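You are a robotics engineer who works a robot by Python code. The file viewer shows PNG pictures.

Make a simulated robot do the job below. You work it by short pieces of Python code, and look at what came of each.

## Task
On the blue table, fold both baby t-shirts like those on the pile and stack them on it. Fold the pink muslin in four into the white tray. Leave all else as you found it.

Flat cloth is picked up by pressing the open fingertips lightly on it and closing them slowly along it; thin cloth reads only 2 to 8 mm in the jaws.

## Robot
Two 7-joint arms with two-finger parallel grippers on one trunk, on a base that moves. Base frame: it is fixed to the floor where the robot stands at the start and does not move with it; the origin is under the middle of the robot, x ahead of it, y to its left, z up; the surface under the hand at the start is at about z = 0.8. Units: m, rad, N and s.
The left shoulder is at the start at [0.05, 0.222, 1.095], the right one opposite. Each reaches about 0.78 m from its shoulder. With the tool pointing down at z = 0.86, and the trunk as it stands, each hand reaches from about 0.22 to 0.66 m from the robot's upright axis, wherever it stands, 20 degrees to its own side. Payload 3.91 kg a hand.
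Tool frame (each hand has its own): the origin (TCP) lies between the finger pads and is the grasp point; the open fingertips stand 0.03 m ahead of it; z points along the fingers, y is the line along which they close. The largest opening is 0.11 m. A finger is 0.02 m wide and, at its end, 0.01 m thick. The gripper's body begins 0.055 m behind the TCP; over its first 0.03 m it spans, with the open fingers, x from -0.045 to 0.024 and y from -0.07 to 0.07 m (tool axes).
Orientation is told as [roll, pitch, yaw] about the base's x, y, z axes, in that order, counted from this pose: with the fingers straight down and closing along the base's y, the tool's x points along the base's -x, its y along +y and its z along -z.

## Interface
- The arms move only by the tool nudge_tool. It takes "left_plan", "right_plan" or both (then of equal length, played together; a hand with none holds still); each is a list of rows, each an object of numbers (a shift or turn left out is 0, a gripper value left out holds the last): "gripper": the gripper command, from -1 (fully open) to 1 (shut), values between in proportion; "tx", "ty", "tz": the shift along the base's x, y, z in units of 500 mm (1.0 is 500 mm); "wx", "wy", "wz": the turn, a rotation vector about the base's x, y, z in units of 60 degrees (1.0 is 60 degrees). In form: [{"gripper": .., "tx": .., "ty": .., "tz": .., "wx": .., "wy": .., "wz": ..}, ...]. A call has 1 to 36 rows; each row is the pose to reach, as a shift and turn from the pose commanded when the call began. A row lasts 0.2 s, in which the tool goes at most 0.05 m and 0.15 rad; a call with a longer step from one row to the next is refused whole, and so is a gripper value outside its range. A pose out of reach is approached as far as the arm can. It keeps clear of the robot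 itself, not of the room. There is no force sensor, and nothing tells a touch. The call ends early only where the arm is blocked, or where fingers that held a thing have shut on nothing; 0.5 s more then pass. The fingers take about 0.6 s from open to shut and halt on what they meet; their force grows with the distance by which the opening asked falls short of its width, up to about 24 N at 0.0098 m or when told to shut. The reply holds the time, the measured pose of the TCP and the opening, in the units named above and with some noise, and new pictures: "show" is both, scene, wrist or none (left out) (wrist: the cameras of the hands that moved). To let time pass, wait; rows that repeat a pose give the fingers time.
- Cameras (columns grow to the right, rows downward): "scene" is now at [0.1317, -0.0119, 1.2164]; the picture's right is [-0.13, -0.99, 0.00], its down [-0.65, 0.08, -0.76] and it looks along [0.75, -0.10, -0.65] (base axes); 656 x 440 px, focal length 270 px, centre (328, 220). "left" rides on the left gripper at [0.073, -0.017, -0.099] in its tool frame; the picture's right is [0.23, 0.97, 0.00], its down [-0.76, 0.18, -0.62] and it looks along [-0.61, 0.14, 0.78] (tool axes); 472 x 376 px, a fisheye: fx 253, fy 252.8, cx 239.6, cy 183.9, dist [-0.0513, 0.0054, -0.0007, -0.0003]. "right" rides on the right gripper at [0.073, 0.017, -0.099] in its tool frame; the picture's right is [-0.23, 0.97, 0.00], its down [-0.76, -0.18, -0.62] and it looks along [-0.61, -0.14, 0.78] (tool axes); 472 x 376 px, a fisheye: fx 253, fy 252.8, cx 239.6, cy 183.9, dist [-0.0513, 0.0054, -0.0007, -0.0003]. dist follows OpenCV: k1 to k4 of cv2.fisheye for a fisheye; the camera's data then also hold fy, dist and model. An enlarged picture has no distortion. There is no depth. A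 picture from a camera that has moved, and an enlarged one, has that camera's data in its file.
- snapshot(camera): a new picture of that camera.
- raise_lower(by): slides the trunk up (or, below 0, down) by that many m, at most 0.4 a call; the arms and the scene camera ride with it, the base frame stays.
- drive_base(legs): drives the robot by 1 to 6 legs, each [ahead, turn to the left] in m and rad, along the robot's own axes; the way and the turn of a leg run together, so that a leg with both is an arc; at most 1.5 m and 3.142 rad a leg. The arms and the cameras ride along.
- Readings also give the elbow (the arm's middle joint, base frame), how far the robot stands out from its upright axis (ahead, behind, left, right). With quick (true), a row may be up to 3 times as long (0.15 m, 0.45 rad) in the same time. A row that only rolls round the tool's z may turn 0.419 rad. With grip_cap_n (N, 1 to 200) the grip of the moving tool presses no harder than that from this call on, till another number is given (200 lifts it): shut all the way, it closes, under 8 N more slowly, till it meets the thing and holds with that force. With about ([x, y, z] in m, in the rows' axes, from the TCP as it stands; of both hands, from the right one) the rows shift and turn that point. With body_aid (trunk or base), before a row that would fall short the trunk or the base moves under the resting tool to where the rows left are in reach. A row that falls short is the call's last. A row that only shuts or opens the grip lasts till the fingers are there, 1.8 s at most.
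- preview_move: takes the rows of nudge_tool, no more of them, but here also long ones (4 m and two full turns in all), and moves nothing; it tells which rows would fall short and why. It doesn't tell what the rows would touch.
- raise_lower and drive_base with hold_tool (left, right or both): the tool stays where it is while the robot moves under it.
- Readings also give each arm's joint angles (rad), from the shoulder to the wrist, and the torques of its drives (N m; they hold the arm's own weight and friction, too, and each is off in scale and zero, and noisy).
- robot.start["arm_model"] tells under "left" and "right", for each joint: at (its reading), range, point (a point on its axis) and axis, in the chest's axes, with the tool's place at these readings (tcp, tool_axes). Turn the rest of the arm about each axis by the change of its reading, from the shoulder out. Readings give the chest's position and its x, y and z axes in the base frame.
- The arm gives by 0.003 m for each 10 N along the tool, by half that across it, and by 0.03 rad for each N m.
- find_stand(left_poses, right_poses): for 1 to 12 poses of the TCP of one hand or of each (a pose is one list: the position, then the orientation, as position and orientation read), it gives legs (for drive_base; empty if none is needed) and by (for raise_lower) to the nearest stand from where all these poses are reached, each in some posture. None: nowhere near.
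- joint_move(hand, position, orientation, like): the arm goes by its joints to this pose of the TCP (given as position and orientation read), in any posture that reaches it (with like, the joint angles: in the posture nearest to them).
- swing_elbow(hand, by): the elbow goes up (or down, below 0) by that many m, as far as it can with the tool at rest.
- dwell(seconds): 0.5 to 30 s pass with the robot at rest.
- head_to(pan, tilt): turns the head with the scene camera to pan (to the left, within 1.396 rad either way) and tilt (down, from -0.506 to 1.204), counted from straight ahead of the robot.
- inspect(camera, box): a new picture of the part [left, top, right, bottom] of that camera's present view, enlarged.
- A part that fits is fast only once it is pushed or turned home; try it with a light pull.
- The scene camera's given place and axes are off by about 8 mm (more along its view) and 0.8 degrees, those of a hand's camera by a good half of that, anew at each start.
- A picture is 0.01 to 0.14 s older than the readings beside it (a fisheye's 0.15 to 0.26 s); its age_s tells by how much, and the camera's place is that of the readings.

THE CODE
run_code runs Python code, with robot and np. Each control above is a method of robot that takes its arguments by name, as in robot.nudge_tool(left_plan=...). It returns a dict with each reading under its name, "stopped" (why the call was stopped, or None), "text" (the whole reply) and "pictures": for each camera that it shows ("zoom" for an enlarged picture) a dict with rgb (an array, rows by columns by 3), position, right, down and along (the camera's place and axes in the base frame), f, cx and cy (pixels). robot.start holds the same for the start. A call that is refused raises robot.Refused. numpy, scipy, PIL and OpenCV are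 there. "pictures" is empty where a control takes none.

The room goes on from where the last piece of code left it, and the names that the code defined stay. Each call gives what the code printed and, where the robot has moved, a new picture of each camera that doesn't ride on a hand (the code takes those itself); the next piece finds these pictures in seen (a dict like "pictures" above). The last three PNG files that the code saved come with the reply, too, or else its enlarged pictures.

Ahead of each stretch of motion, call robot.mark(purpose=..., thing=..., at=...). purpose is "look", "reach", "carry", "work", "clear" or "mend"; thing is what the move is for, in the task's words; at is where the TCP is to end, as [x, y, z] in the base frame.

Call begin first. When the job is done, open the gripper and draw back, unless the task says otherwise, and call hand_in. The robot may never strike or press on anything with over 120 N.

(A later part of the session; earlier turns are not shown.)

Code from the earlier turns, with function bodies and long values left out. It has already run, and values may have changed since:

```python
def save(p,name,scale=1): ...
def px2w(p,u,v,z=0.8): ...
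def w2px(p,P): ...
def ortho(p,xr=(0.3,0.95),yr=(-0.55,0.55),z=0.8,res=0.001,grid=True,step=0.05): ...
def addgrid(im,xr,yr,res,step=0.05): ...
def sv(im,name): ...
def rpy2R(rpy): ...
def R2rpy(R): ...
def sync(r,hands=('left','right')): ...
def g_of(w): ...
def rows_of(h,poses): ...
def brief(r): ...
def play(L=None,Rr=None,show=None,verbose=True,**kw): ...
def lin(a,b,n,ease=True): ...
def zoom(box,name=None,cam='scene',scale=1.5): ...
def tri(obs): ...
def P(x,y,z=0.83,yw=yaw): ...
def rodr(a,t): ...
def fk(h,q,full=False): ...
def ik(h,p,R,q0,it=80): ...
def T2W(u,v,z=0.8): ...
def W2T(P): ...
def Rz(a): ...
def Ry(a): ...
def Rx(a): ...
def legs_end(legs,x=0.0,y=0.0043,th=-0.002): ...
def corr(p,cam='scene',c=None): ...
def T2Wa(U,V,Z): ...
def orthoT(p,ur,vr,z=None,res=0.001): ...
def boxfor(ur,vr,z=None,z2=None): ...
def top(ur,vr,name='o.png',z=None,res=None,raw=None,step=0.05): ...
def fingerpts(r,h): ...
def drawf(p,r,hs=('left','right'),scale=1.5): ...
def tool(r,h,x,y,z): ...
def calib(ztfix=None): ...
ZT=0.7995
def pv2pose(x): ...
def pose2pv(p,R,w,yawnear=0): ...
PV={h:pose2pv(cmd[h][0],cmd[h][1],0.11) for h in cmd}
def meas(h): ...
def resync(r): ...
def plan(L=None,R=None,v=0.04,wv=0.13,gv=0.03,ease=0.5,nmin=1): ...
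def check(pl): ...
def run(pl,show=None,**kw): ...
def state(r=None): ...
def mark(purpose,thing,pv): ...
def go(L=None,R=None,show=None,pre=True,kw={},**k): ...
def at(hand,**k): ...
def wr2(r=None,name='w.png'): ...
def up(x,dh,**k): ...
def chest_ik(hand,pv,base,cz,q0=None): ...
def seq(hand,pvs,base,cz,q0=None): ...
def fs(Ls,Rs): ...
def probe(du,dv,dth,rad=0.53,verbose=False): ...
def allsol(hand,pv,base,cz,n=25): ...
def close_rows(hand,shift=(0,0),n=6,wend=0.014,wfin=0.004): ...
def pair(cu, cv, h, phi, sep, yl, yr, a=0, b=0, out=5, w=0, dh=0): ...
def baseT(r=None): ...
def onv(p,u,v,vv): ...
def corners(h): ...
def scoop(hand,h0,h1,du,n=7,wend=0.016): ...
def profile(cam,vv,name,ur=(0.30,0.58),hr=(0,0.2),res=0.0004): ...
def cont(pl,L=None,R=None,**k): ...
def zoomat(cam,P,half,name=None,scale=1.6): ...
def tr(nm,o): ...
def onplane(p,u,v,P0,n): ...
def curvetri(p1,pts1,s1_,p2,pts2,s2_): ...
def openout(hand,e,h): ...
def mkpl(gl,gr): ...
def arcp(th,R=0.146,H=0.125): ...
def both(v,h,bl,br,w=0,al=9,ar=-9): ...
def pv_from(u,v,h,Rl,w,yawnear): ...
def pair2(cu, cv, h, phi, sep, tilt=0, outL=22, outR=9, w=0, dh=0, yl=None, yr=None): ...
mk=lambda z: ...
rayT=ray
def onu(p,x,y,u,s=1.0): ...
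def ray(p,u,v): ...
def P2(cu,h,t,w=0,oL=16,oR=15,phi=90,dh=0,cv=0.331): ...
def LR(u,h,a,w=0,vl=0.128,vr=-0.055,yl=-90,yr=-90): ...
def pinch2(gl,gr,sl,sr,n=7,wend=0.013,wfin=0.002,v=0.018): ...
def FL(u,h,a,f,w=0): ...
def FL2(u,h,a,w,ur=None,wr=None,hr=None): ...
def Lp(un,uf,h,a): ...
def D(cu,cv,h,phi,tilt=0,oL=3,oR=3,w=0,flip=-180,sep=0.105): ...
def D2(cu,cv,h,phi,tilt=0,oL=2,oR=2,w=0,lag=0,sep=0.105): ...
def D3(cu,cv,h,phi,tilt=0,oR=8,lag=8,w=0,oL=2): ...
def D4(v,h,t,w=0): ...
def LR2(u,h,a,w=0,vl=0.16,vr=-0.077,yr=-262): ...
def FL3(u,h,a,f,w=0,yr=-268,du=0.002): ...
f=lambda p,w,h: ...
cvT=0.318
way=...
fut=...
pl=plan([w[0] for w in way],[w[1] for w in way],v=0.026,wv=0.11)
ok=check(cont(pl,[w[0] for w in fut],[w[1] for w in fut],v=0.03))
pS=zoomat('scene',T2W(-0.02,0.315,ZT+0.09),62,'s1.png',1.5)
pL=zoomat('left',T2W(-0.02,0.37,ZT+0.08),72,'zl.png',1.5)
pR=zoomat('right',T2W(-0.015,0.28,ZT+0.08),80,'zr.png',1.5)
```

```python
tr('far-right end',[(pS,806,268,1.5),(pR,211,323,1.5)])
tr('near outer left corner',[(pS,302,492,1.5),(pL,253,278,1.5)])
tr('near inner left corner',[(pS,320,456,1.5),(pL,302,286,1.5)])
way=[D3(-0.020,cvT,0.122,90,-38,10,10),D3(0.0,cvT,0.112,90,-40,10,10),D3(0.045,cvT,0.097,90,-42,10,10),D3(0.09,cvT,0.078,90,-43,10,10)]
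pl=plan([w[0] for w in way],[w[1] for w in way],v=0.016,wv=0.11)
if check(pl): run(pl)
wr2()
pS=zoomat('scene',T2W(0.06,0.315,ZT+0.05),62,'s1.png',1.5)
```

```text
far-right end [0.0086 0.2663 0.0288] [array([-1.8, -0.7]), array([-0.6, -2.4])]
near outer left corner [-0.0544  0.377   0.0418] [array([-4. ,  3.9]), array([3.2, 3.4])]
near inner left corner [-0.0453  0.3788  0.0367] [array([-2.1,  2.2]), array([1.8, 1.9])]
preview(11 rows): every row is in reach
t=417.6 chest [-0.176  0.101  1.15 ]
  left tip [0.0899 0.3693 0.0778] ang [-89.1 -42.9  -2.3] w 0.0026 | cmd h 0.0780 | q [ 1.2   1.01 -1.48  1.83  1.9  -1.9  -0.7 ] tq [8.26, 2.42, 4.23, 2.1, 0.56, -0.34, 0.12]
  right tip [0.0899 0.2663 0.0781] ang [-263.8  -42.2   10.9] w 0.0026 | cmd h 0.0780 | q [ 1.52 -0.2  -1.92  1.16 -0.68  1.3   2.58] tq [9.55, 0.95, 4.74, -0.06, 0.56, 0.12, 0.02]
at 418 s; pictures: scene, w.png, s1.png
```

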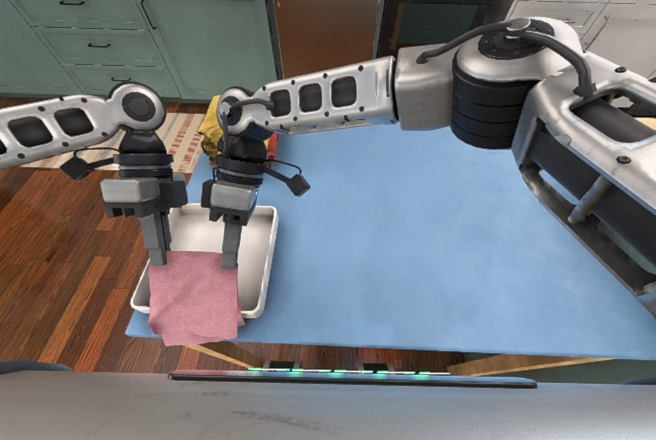

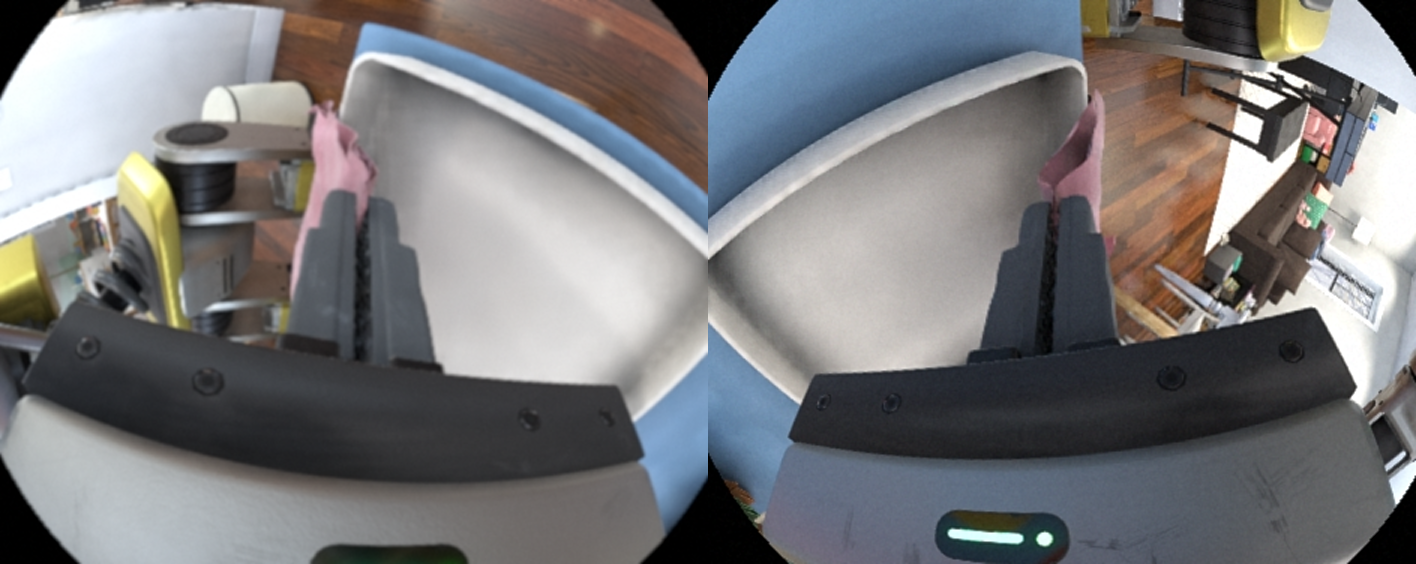

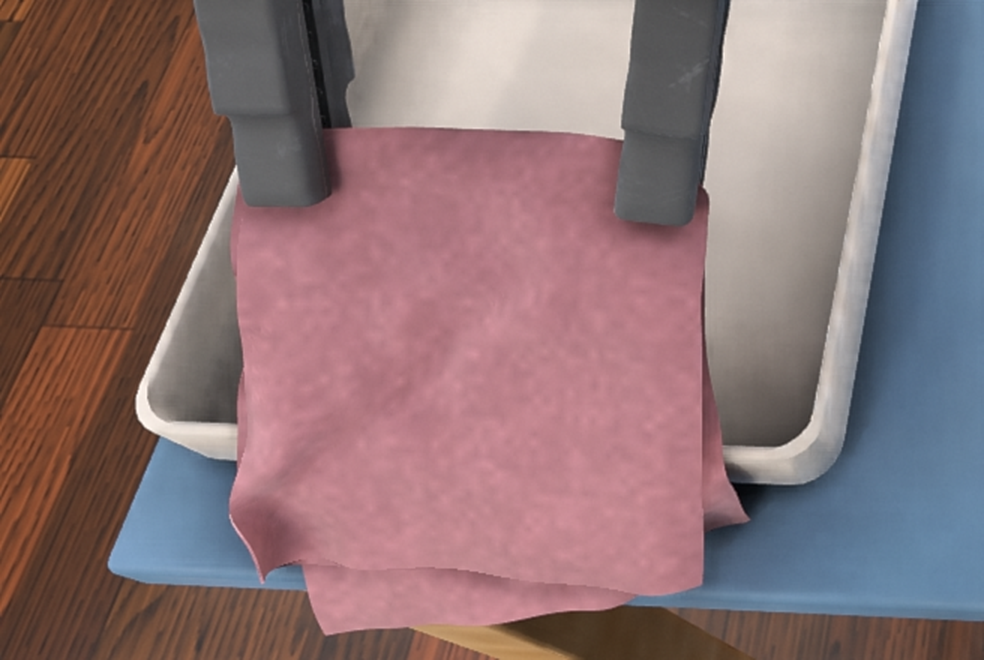

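```python
pL=zoomat('left',T2W(0.05,0.38,ZT+0.055),42,'zl.png',1.7); pR=zoomat('right',T2W(0.04,0.26,ZT+0.045),50,'zr.png',1.4)
for nm,x,y in (('inner corner',327,632),('outer tip',263,580),('outer right',703,586),('far-right',748,520)):
    o,e=rayT(pS,x,y,1.5); print(nm,[np.round(o+e*(hh-o[2])/e[2],3) for hh in (0.01,0.03)])
```

```text
inner corner [array([-0.017,  0.356,  0.01 ]), array([-0.019,  0.346,  0.03 ])]
outer tip [array([-0.004,  0.38 ,  0.01 ]), array([-0.007,  0.368,  0.03 ])]
outer right [array([-0.   ,  0.251,  0.01 ]), array([-0.003,  0.245,  0.03 ])]
far-right [array([0.019, 0.242, 0.01 ]), array([0.015, 0.236, 0.03 ])]
at 418 s; pictures: zl.png, zr.png
```

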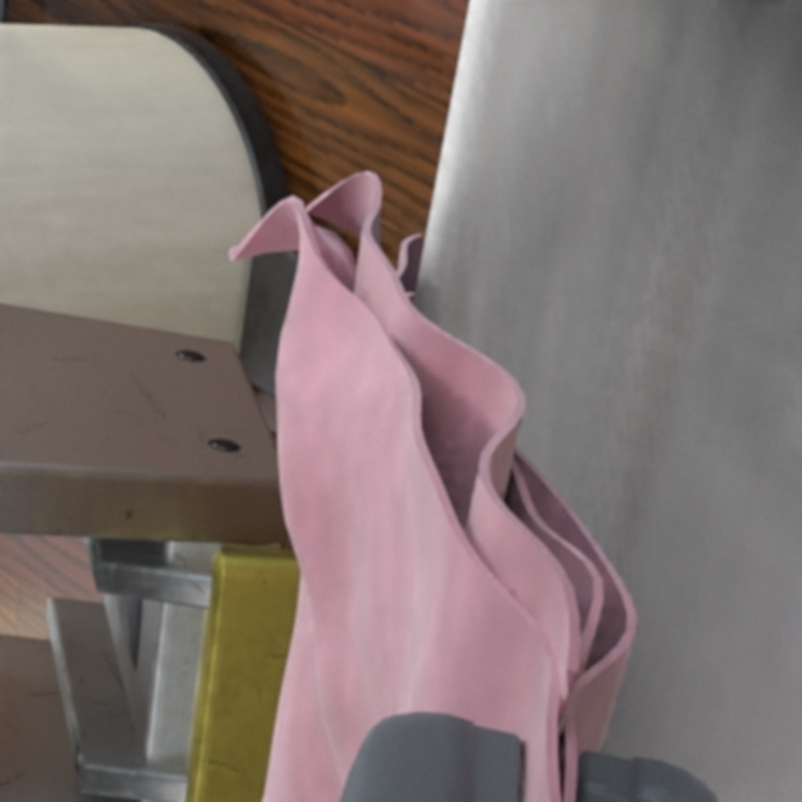

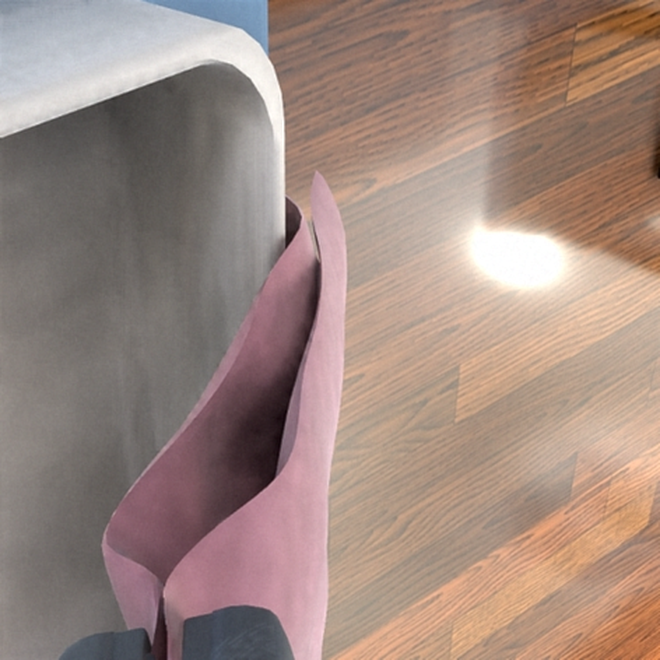

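```python
way=[D3(0.135,cvT,0.062,90,-40,10,10),D3(0.165,cvT,0.046,90,-37,10,10),D3(0.177,cvT,0.028,90,-34,10,10),D3(0.178,cvT,0.018,90,-33,10,10)]
pl=plan([w[0] for w in way],[w[1] for w in way],v=0.015,wv=0.11)
if check(pl): run(pl)
wr2()
pS=zoomat('scene',T2W(0.12,0.32,ZT+0.02),62,'s1.png',1.5)
ur,vr=(0.0,0.26),(0.2,0.44)
sv(addgrid(orthoT(pS,ur,vr,ZT+0.012,0.00035),ur,vr,0.00035,0.02),'t.png')
```

```text
preview(9 rows): every row is in reach
t=419.9 chest [-0.176  0.101  1.151]
  left tip [0.1781 0.369  0.018 ] ang [-89.5 -32.9  -2. ] w 0.0026 | cmd h 0.0180 | q [ 1.22  0.83 -1.54  1.5   1.72 -1.76 -0.9 ] tq [10.74, 1.95, 4.49, 1.66, 0.36, -0.28, 0.07]
  right tip [0.178  0.266  0.0176] ang [-262.8  -32.5   10.5] w 0.0026 | cmd h 0.0180 | q [ 1.4  -0.34 -2.    0.7  -0.79  1.38  2.34] tq [10.44, -0.28, 3.29, -0.32, 0.44, 0.13, 0.07]
at 420 s; pictures: scene, w.png, s1.png, t.png
```

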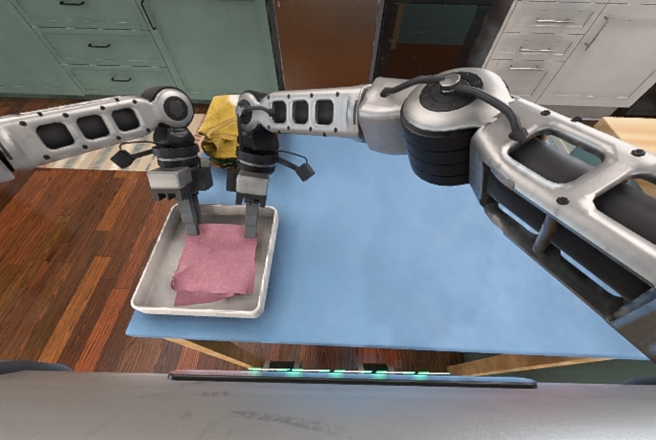

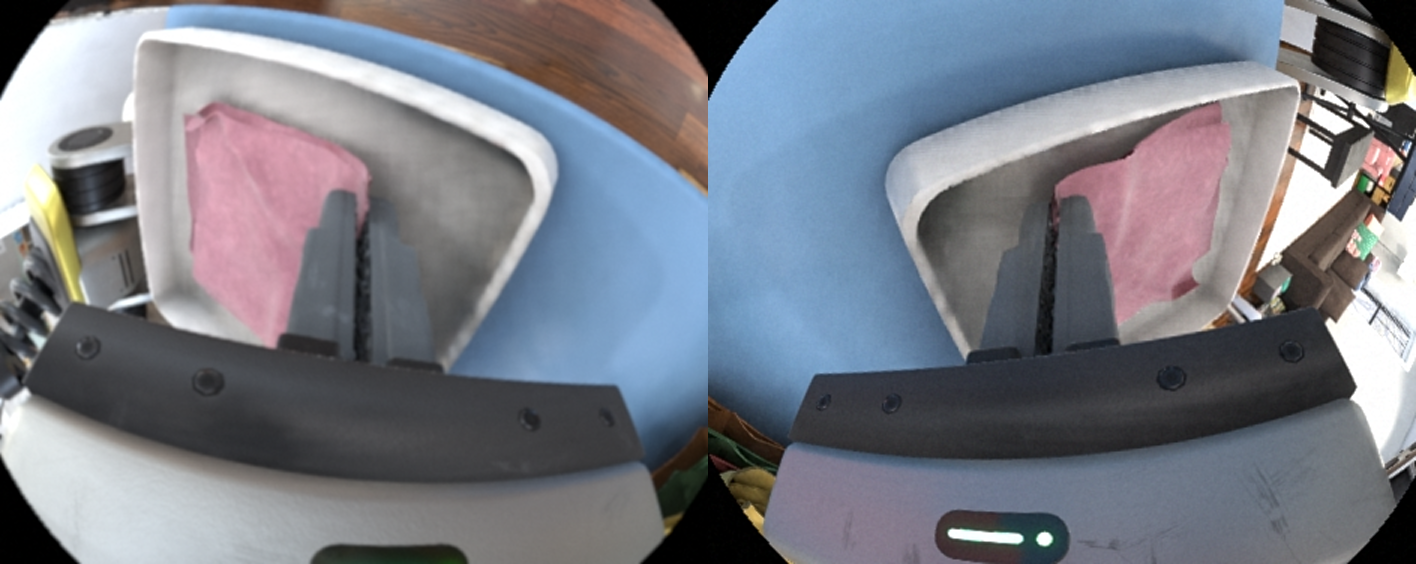

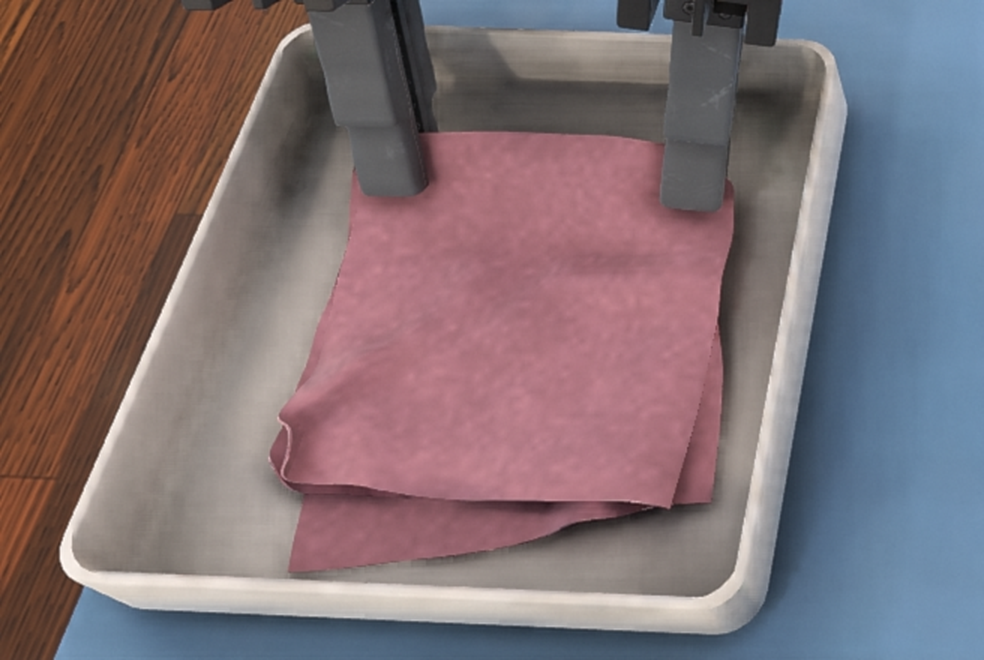

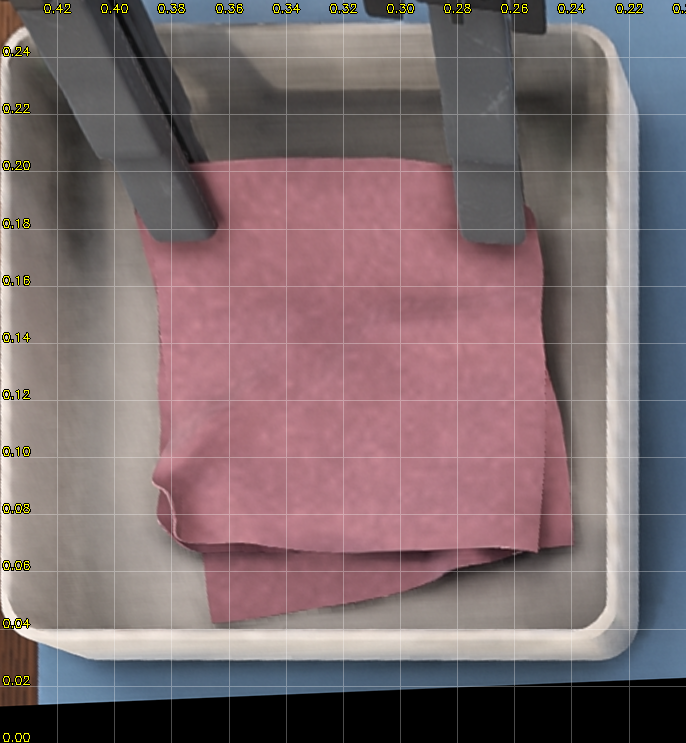

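```python
rows=[D3(0.178,cvT,0.016,90,-32,10,10,0),D3(0.177,cvT,0.017,90,-30,10,10,0.016),D3(0.182,cvT,0.017,90,-25,10,10,0.018),D3(0.187,cvT,0.019,90,-20,10,10,0.018),D3(0.194,cvT,0.028,90,-14,10,10,0.018),D3(0.199,cvT,0.045,90,-9,10,10,0.018),D3(0.198,cvT,0.065,90,-6,10,10,0.02),D3(0.192,cvT,0.08,90,-4,10,10,0.02)]
pl={'left':np.array([w[0] for w in rows]),'right':np.array([w[1] for w in rows])}
mark('clear','pink muslin in the white tray',rows[-1][0])
if check(pl): run(pl)
wr2()
pS=zoomat('scene',T2W(0.12,0.32,ZT+0.02),62,'s1.png',1.5)
pL=zoomat('left',T2W(0.13,0.34,ZT+0.01),95,'zl.png',1.5)
```

```text
preview(8 rows): every row is in reach
t=422.0 chest [-0.176  0.101  1.151]
  left tip [0.1926 0.3693 0.0804] ang [-90.  -4.  -2.] w 0.0207 | cmd h 0.0800 | q [ 1.32  1.12 -1.46  2.02  1.5  -1.54 -0.7 ] tq [8.22, 0.9, 4.7, 1.03, 0.23, 0.04, 0.05]
  right tip [0.1925 0.2663 0.0804] ang [-260.4   -4.    10.2] w 0.0211 | cmd h 0.0800 | q [ 1.84 -0.23 -2.07  1.35 -1.03  0.94  2.78] tq [9.01, 3.06, 4.53, -1.79, 0.17, -0.14, -0.03]
at 422 s; pictures: scene, w.png, s1.png, zl.png
```

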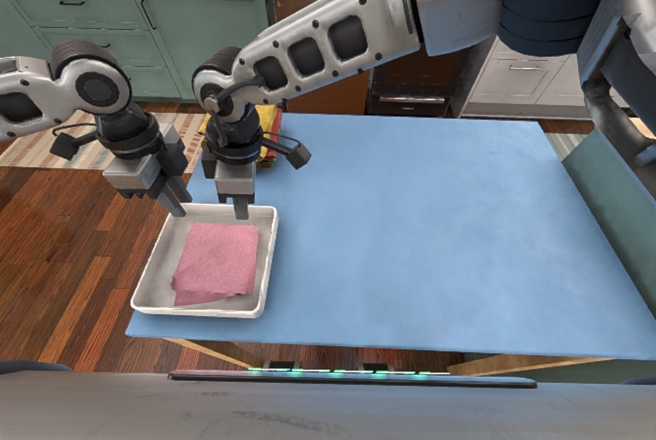

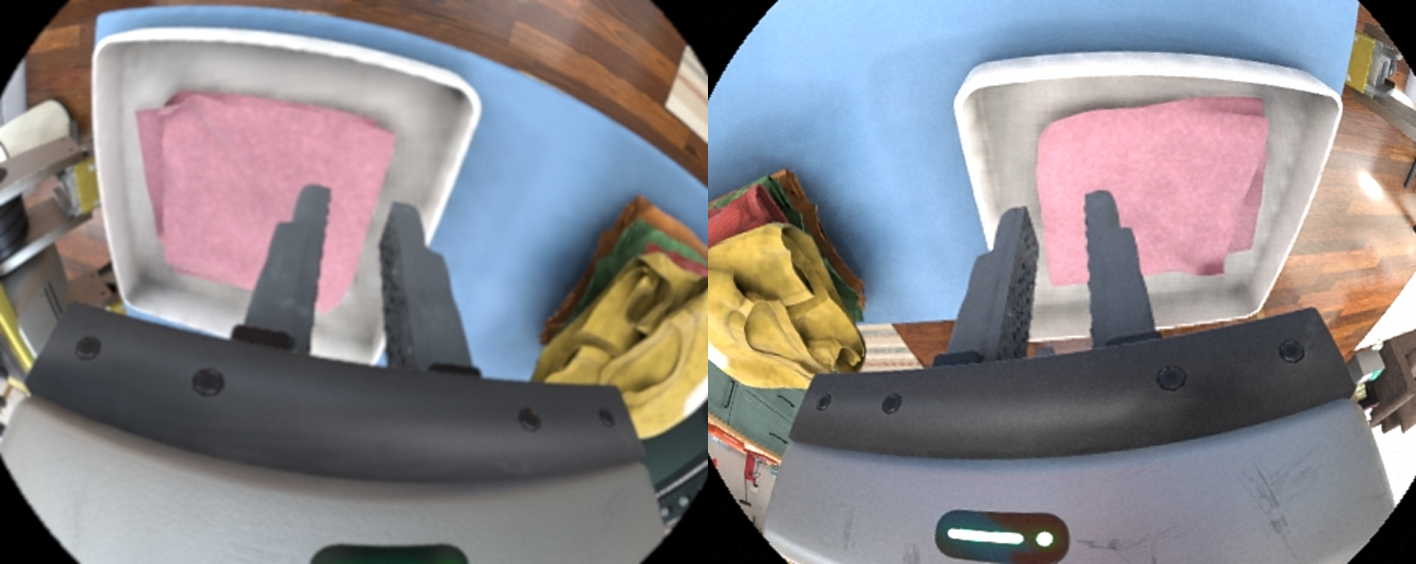

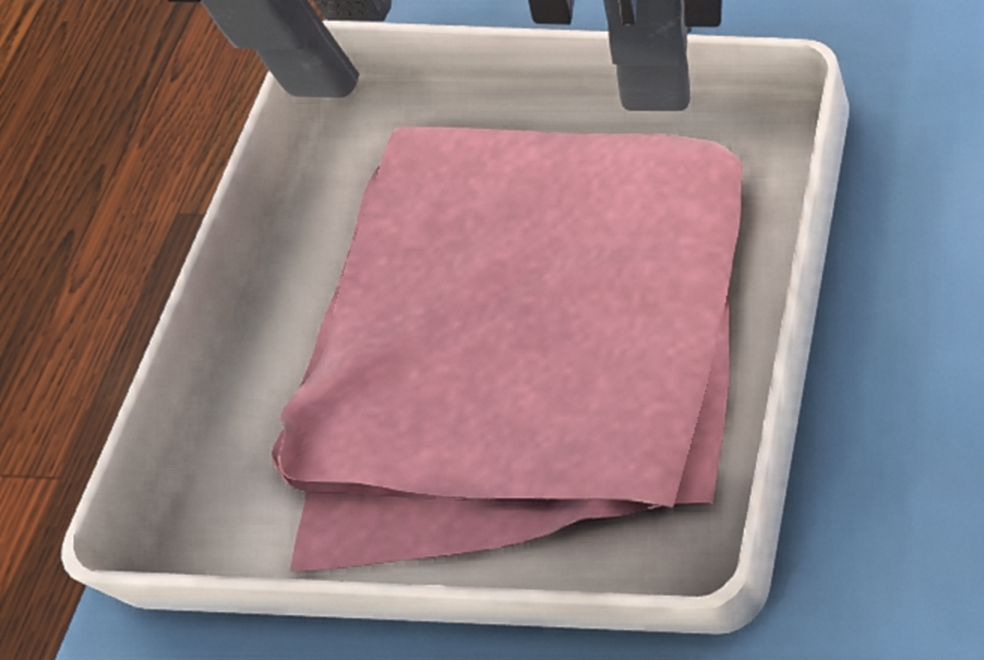

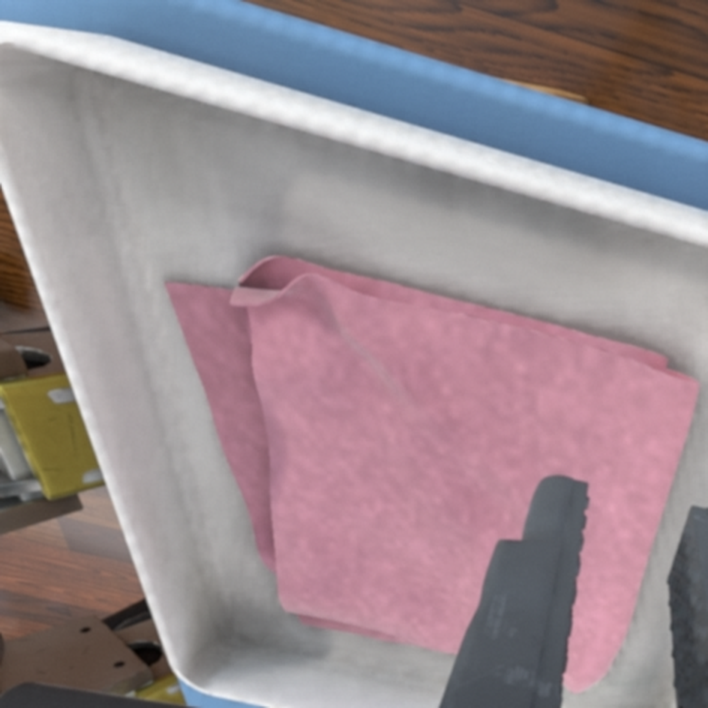

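```python
pS2=zoomat('scene',T2W(0.07,0.37,ZT+0.012),20,'s1.png',1.3)
pL2=zoomat('left',T2W(0.065,0.375,ZT+0.012),26,'zl.png',1.3)
tr('lower corner',[(pS,291,569,1.5),(pL,166,283,1.5)])
tr('fold left',[(pS,394,128,1.5),(pL,697,380,1.5)])
tr('top right end',[(pS,675,505,1.5),(pL,283,608,1.5)])
tr('top outer tip',[(pS,284,413,1.5),(pL,230,303,1.5)])
ur,vr=(0.0,0.26),(0.2,0.44)
sv(addgrid(orthoT(pS,ur,vr,ZT+0.008,0.00035),ur,vr,0.00035,0.02),'t.png')
```

```text
lower corner [0.0435 0.369  0.0071] [array([-1.7,  1. ]), array([1.8, 1.6])]
fold left [0.2025 0.3835 0.0135] [array([-0.8,  1.1]), array([1.2, 1.3])]
top right end [0.0659 0.2521 0.0123] [array([-3.2,  3.6]), array([3. , 2.3])]
top outer tip [0.0818 0.3758 0.0342] [array([-9.9,  5.6]), array([11.1, 10.5])]
at 422 s; pictures: s1.png, zl.png, t.png
```

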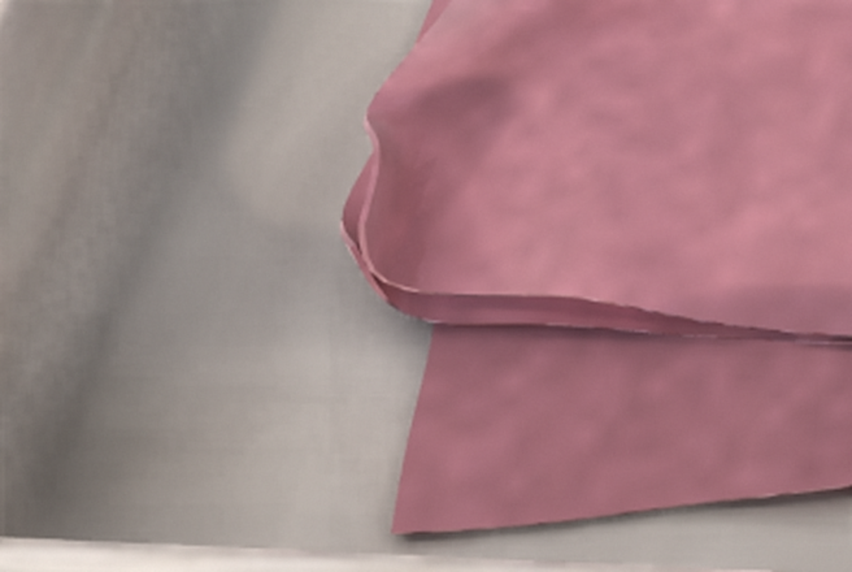

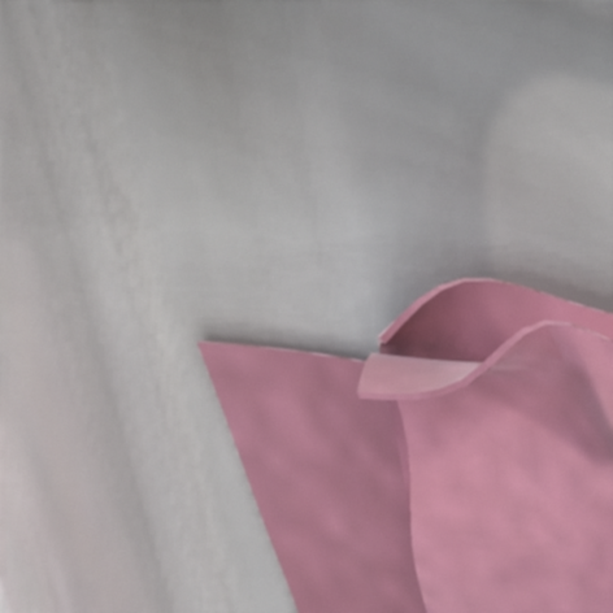

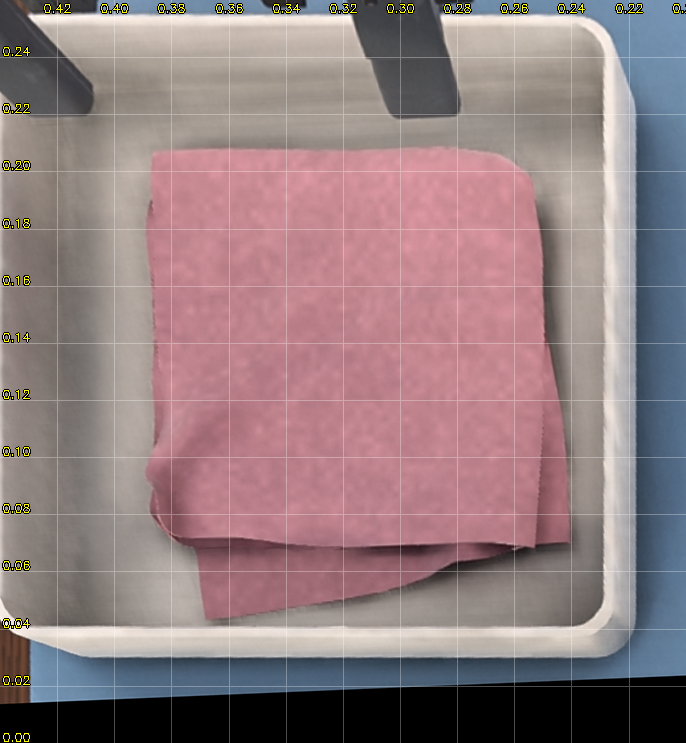

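```python
state()
import inspect as _i
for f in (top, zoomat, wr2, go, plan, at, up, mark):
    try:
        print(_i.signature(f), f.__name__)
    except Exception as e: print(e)
print(PV)
s=robot.snapshot(camera='scene')['pictures']['scene']
from PIL import Image
Image.fromarray(s['rgb']).resize((1312,880),Image.LANCZOS).save('scene_now.png')
wr2()
```

```text
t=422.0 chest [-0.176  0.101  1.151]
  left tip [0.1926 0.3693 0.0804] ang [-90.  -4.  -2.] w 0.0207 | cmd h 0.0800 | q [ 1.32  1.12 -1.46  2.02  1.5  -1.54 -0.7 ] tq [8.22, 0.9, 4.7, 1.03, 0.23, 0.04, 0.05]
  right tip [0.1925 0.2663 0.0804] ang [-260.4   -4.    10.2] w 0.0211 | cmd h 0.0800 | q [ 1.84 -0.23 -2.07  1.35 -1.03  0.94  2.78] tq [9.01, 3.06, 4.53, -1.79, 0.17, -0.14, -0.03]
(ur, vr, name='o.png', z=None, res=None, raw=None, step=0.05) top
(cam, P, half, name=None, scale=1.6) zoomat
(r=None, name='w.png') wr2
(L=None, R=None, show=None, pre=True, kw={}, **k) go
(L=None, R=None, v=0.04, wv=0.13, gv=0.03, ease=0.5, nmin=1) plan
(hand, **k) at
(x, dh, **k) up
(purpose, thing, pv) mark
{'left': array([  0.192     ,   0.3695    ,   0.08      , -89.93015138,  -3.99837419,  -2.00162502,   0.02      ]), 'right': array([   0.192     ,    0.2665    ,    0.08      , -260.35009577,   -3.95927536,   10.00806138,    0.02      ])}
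at 422 s; pictures: scene_now.png, w.png
```

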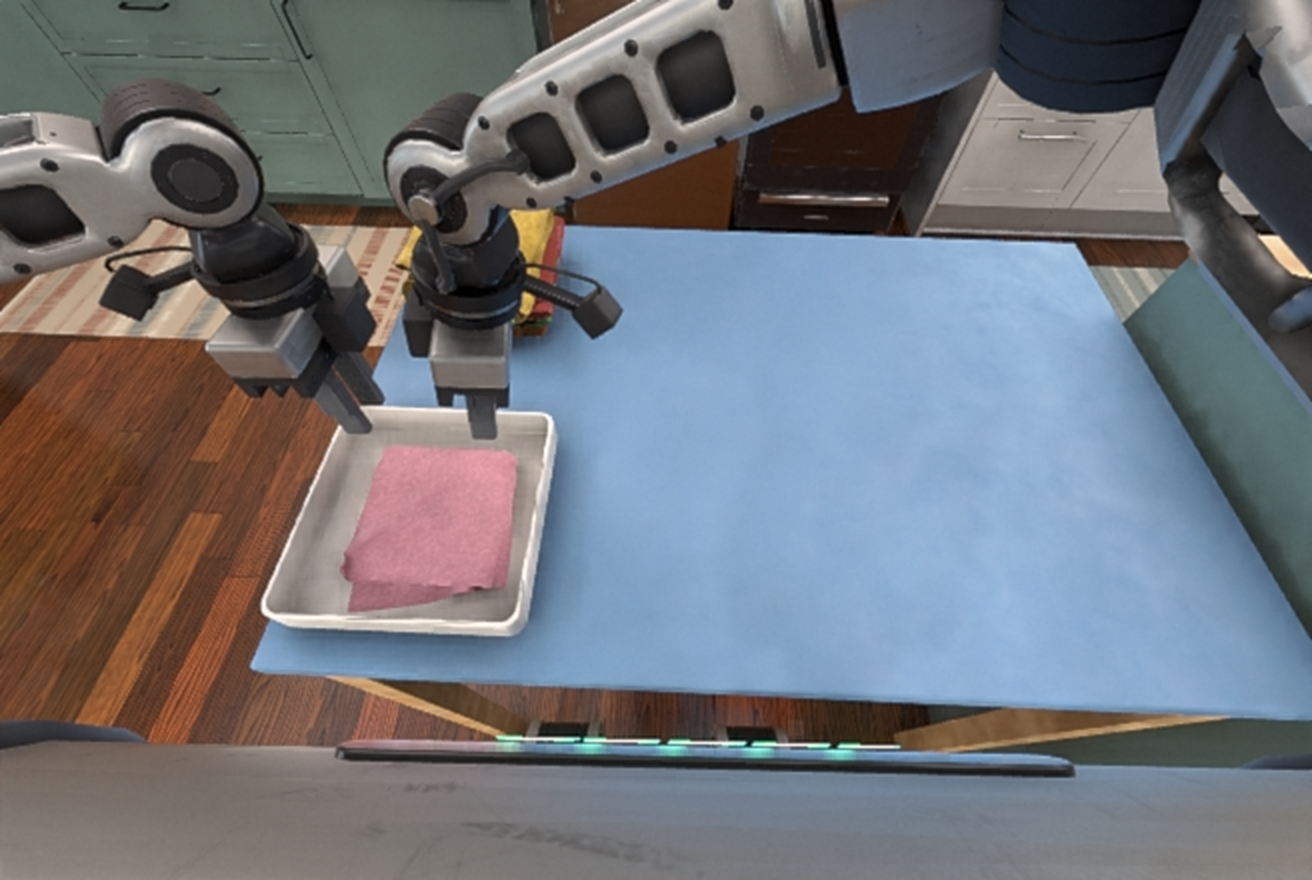

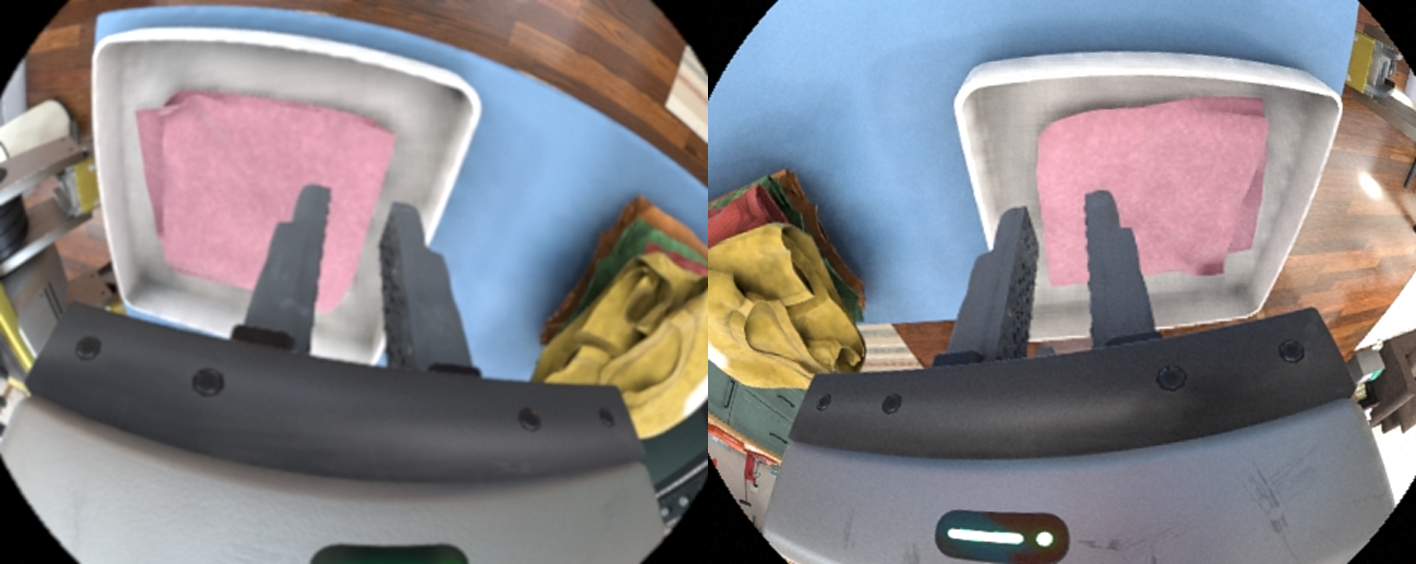

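```python
P=T2W(0.07,0.37,ZT+0.012)
a=zoomat('scene',P,30,'z1.png')
b=zoomat('left',P,40,'z2.png')
c=zoomat('right',P,40,'z3.png')
```

```text
at 422 s; pictures: z1.png, z2.png, z3.png
```

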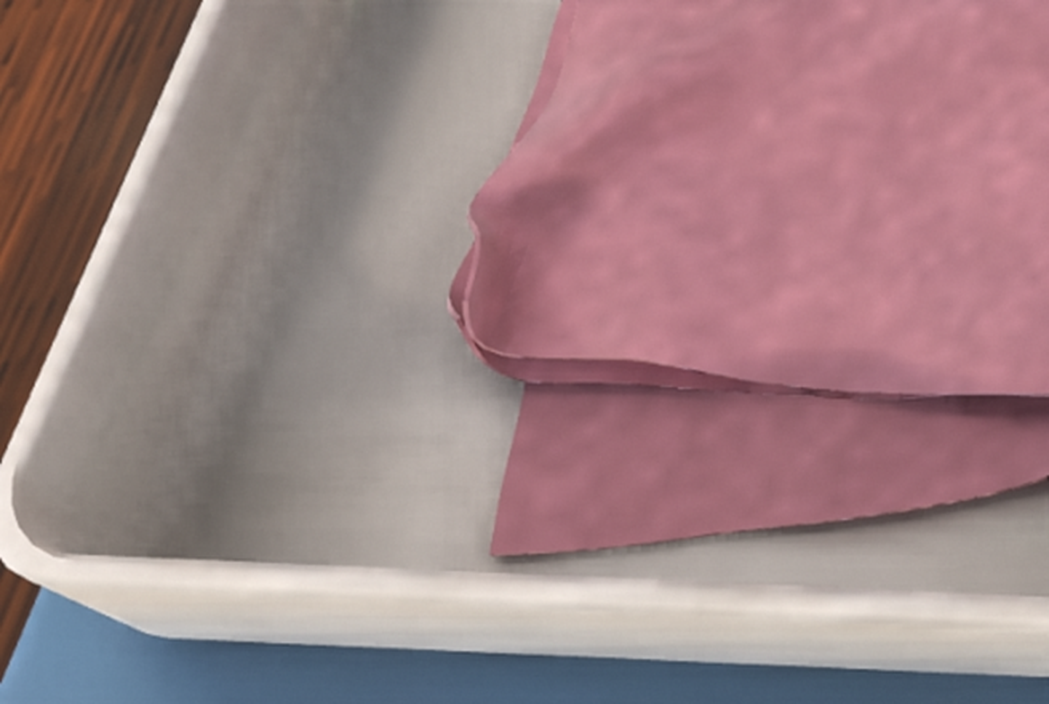

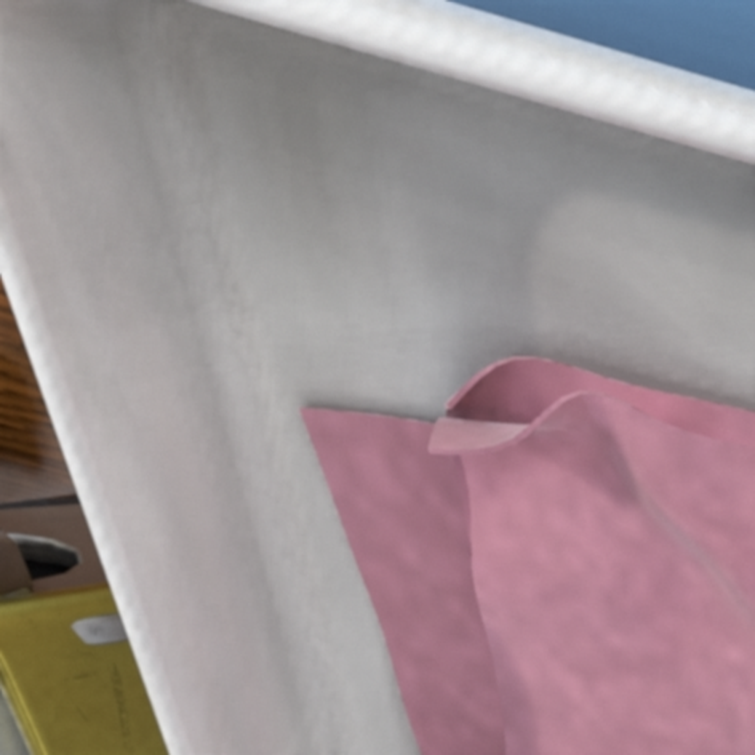

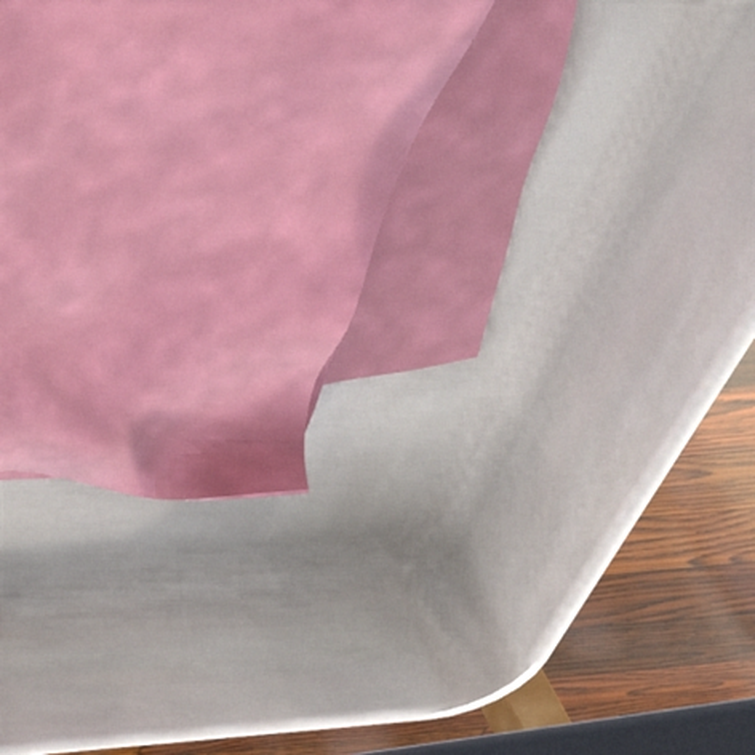

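```python
L1=np.array([0.19,0.375,0.13,-88,-4,-2,0.05]); L2=np.array([0.17,0.47,0.24,-60,0,0,0.11])
R1=np.array([0.19,0.245,0.13,-255,-4,8,0.05]); R2=np.array([0.19,-0.06,0.24,-200,0,0,0.11])
pl=plan([L1,L2],[R1,R2],v=0.035)
print(check(pl))
```

```text
preview(12 rows): every row is in reach
True
at 422 s; pictures: scene
```

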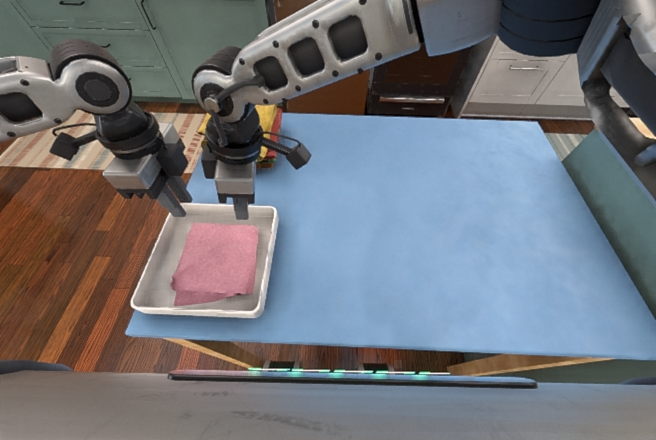

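```python
mark('clear','pink muslin in the white tray',L2)
r=run(pl)
state()
s=robot.snapshot(camera='scene')['pictures']['scene']
Image.fromarray(s['rgb']).resize((1312,880),Image.LANCZOS).save('scene_now.png')
a=zoomat('scene',T2W(0.42,0.33,ZT+0.05),55,'z1.png')
a=zoomat('scene',T2W(0.13,0.32,ZT+0.01),90,'z2.png')
```

```text
t=424.8 chest [-0.176  0.101  1.151]
  left tip [0.1697 0.4696 0.2406] ang [-60.2  -0.1  -0.1] w 0.1099 | cmd h 0.2400 | q [ 1.65  1.38 -1.27  2.    1.75 -1.9  -0.42] tq [5.71, -1.67, 4.39, -0.14, -0.01, 0.08, 0.09]
  right tip [ 0.1901 -0.0609  0.2399] ang [-199.9   -0.1    0.1] w 0.1099 | cmd h 0.2400 | q [ 2.21  0.81 -1.93  2.06 -1.13  1.48  1.52] tq [7.37, -2.38, 4.18, -1.9, -0.01, -0.11, 0.05]
t=424.8 chest [-0.176  0.101  1.151]
  left tip [0.1697 0.4696 0.2406] ang [-60.2  -0.1  -0.1] w 0.1099 | cmd h 0.2400 | q [ 1.65  1.38 -1.27  2.    1.75 -1.9  -0.42] tq [5.71, -1.67, 4.39, -0.14, -0.01, 0.08, 0.09]
  right tip [ 0.1901 -0.0609  0.2399] ang [-199.9   -0.1    0.1] w 0.1099 | cmd h 0.2400 | q [ 2.21  0.81 -1.93  2.06 -1.13  1.48  1.52] tq [7.37, -2.38, 4.18, -1.9, -0.01, -0.11, 0.05]
at 425 s; pictures: scene, scene_now.png, z1.png, z2.png
```

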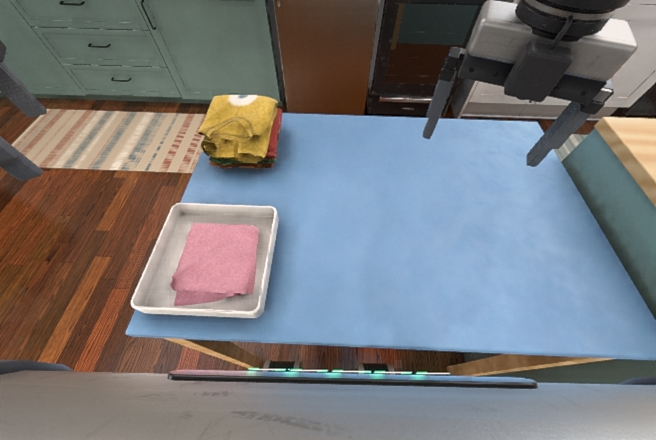

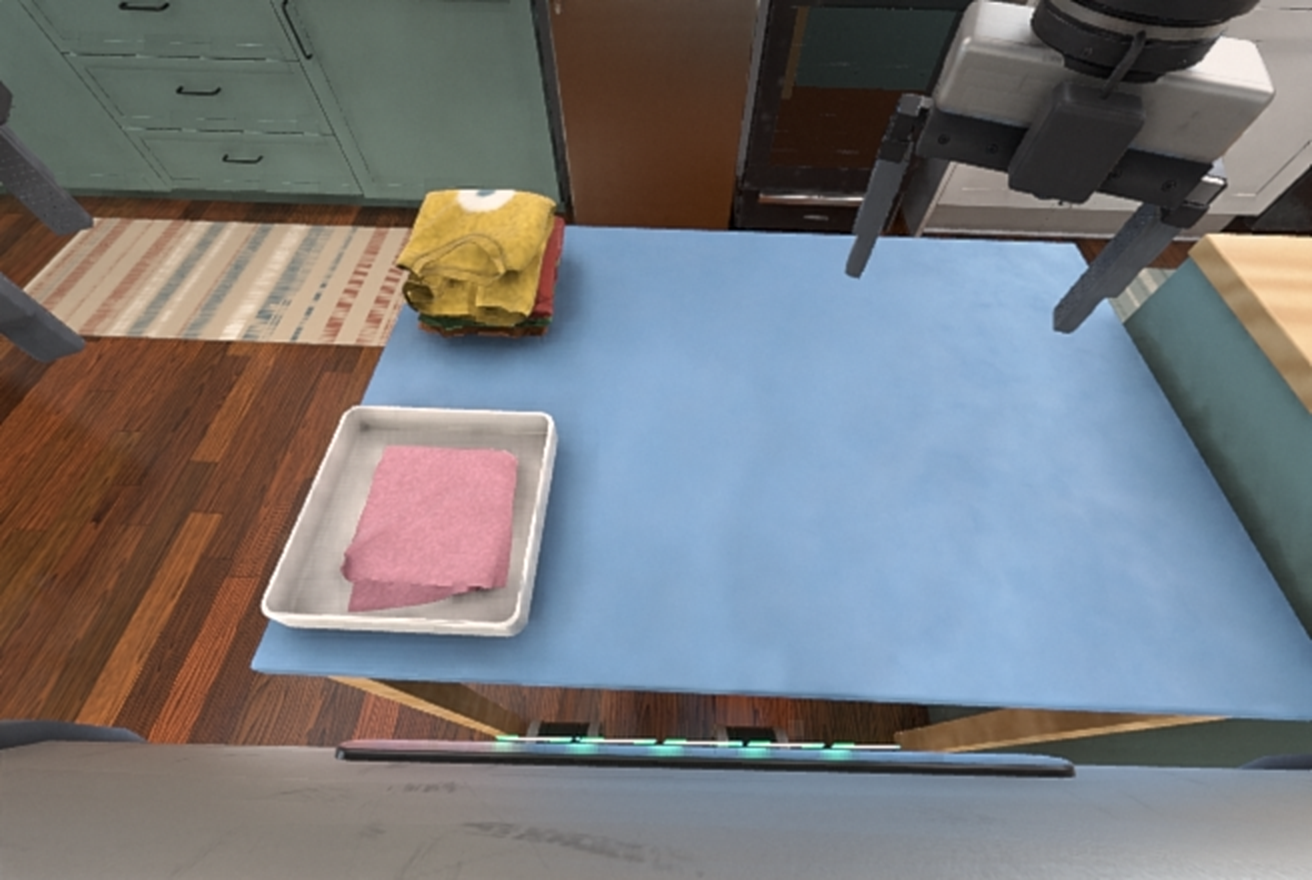

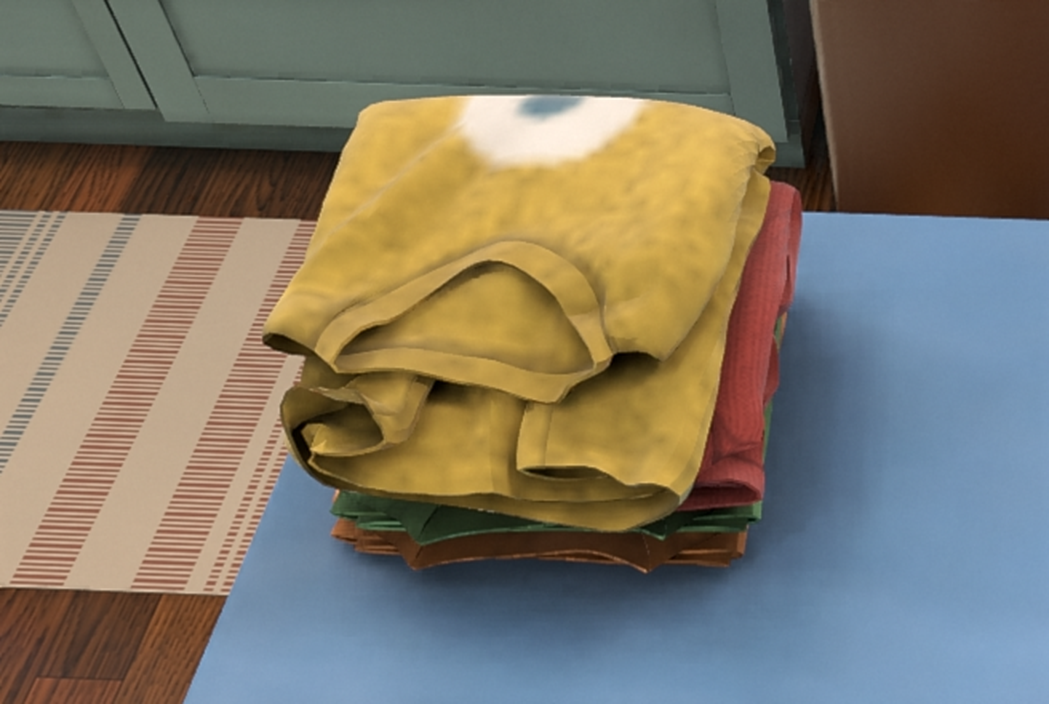

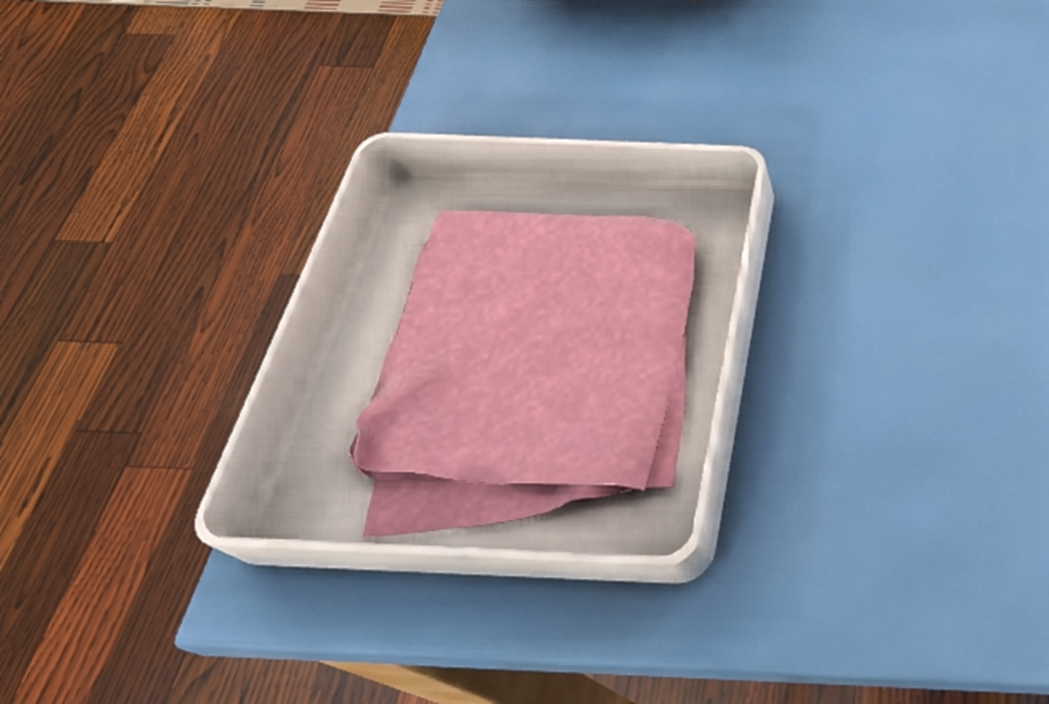

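Request:
hand_in()

```text
Handed in.
```

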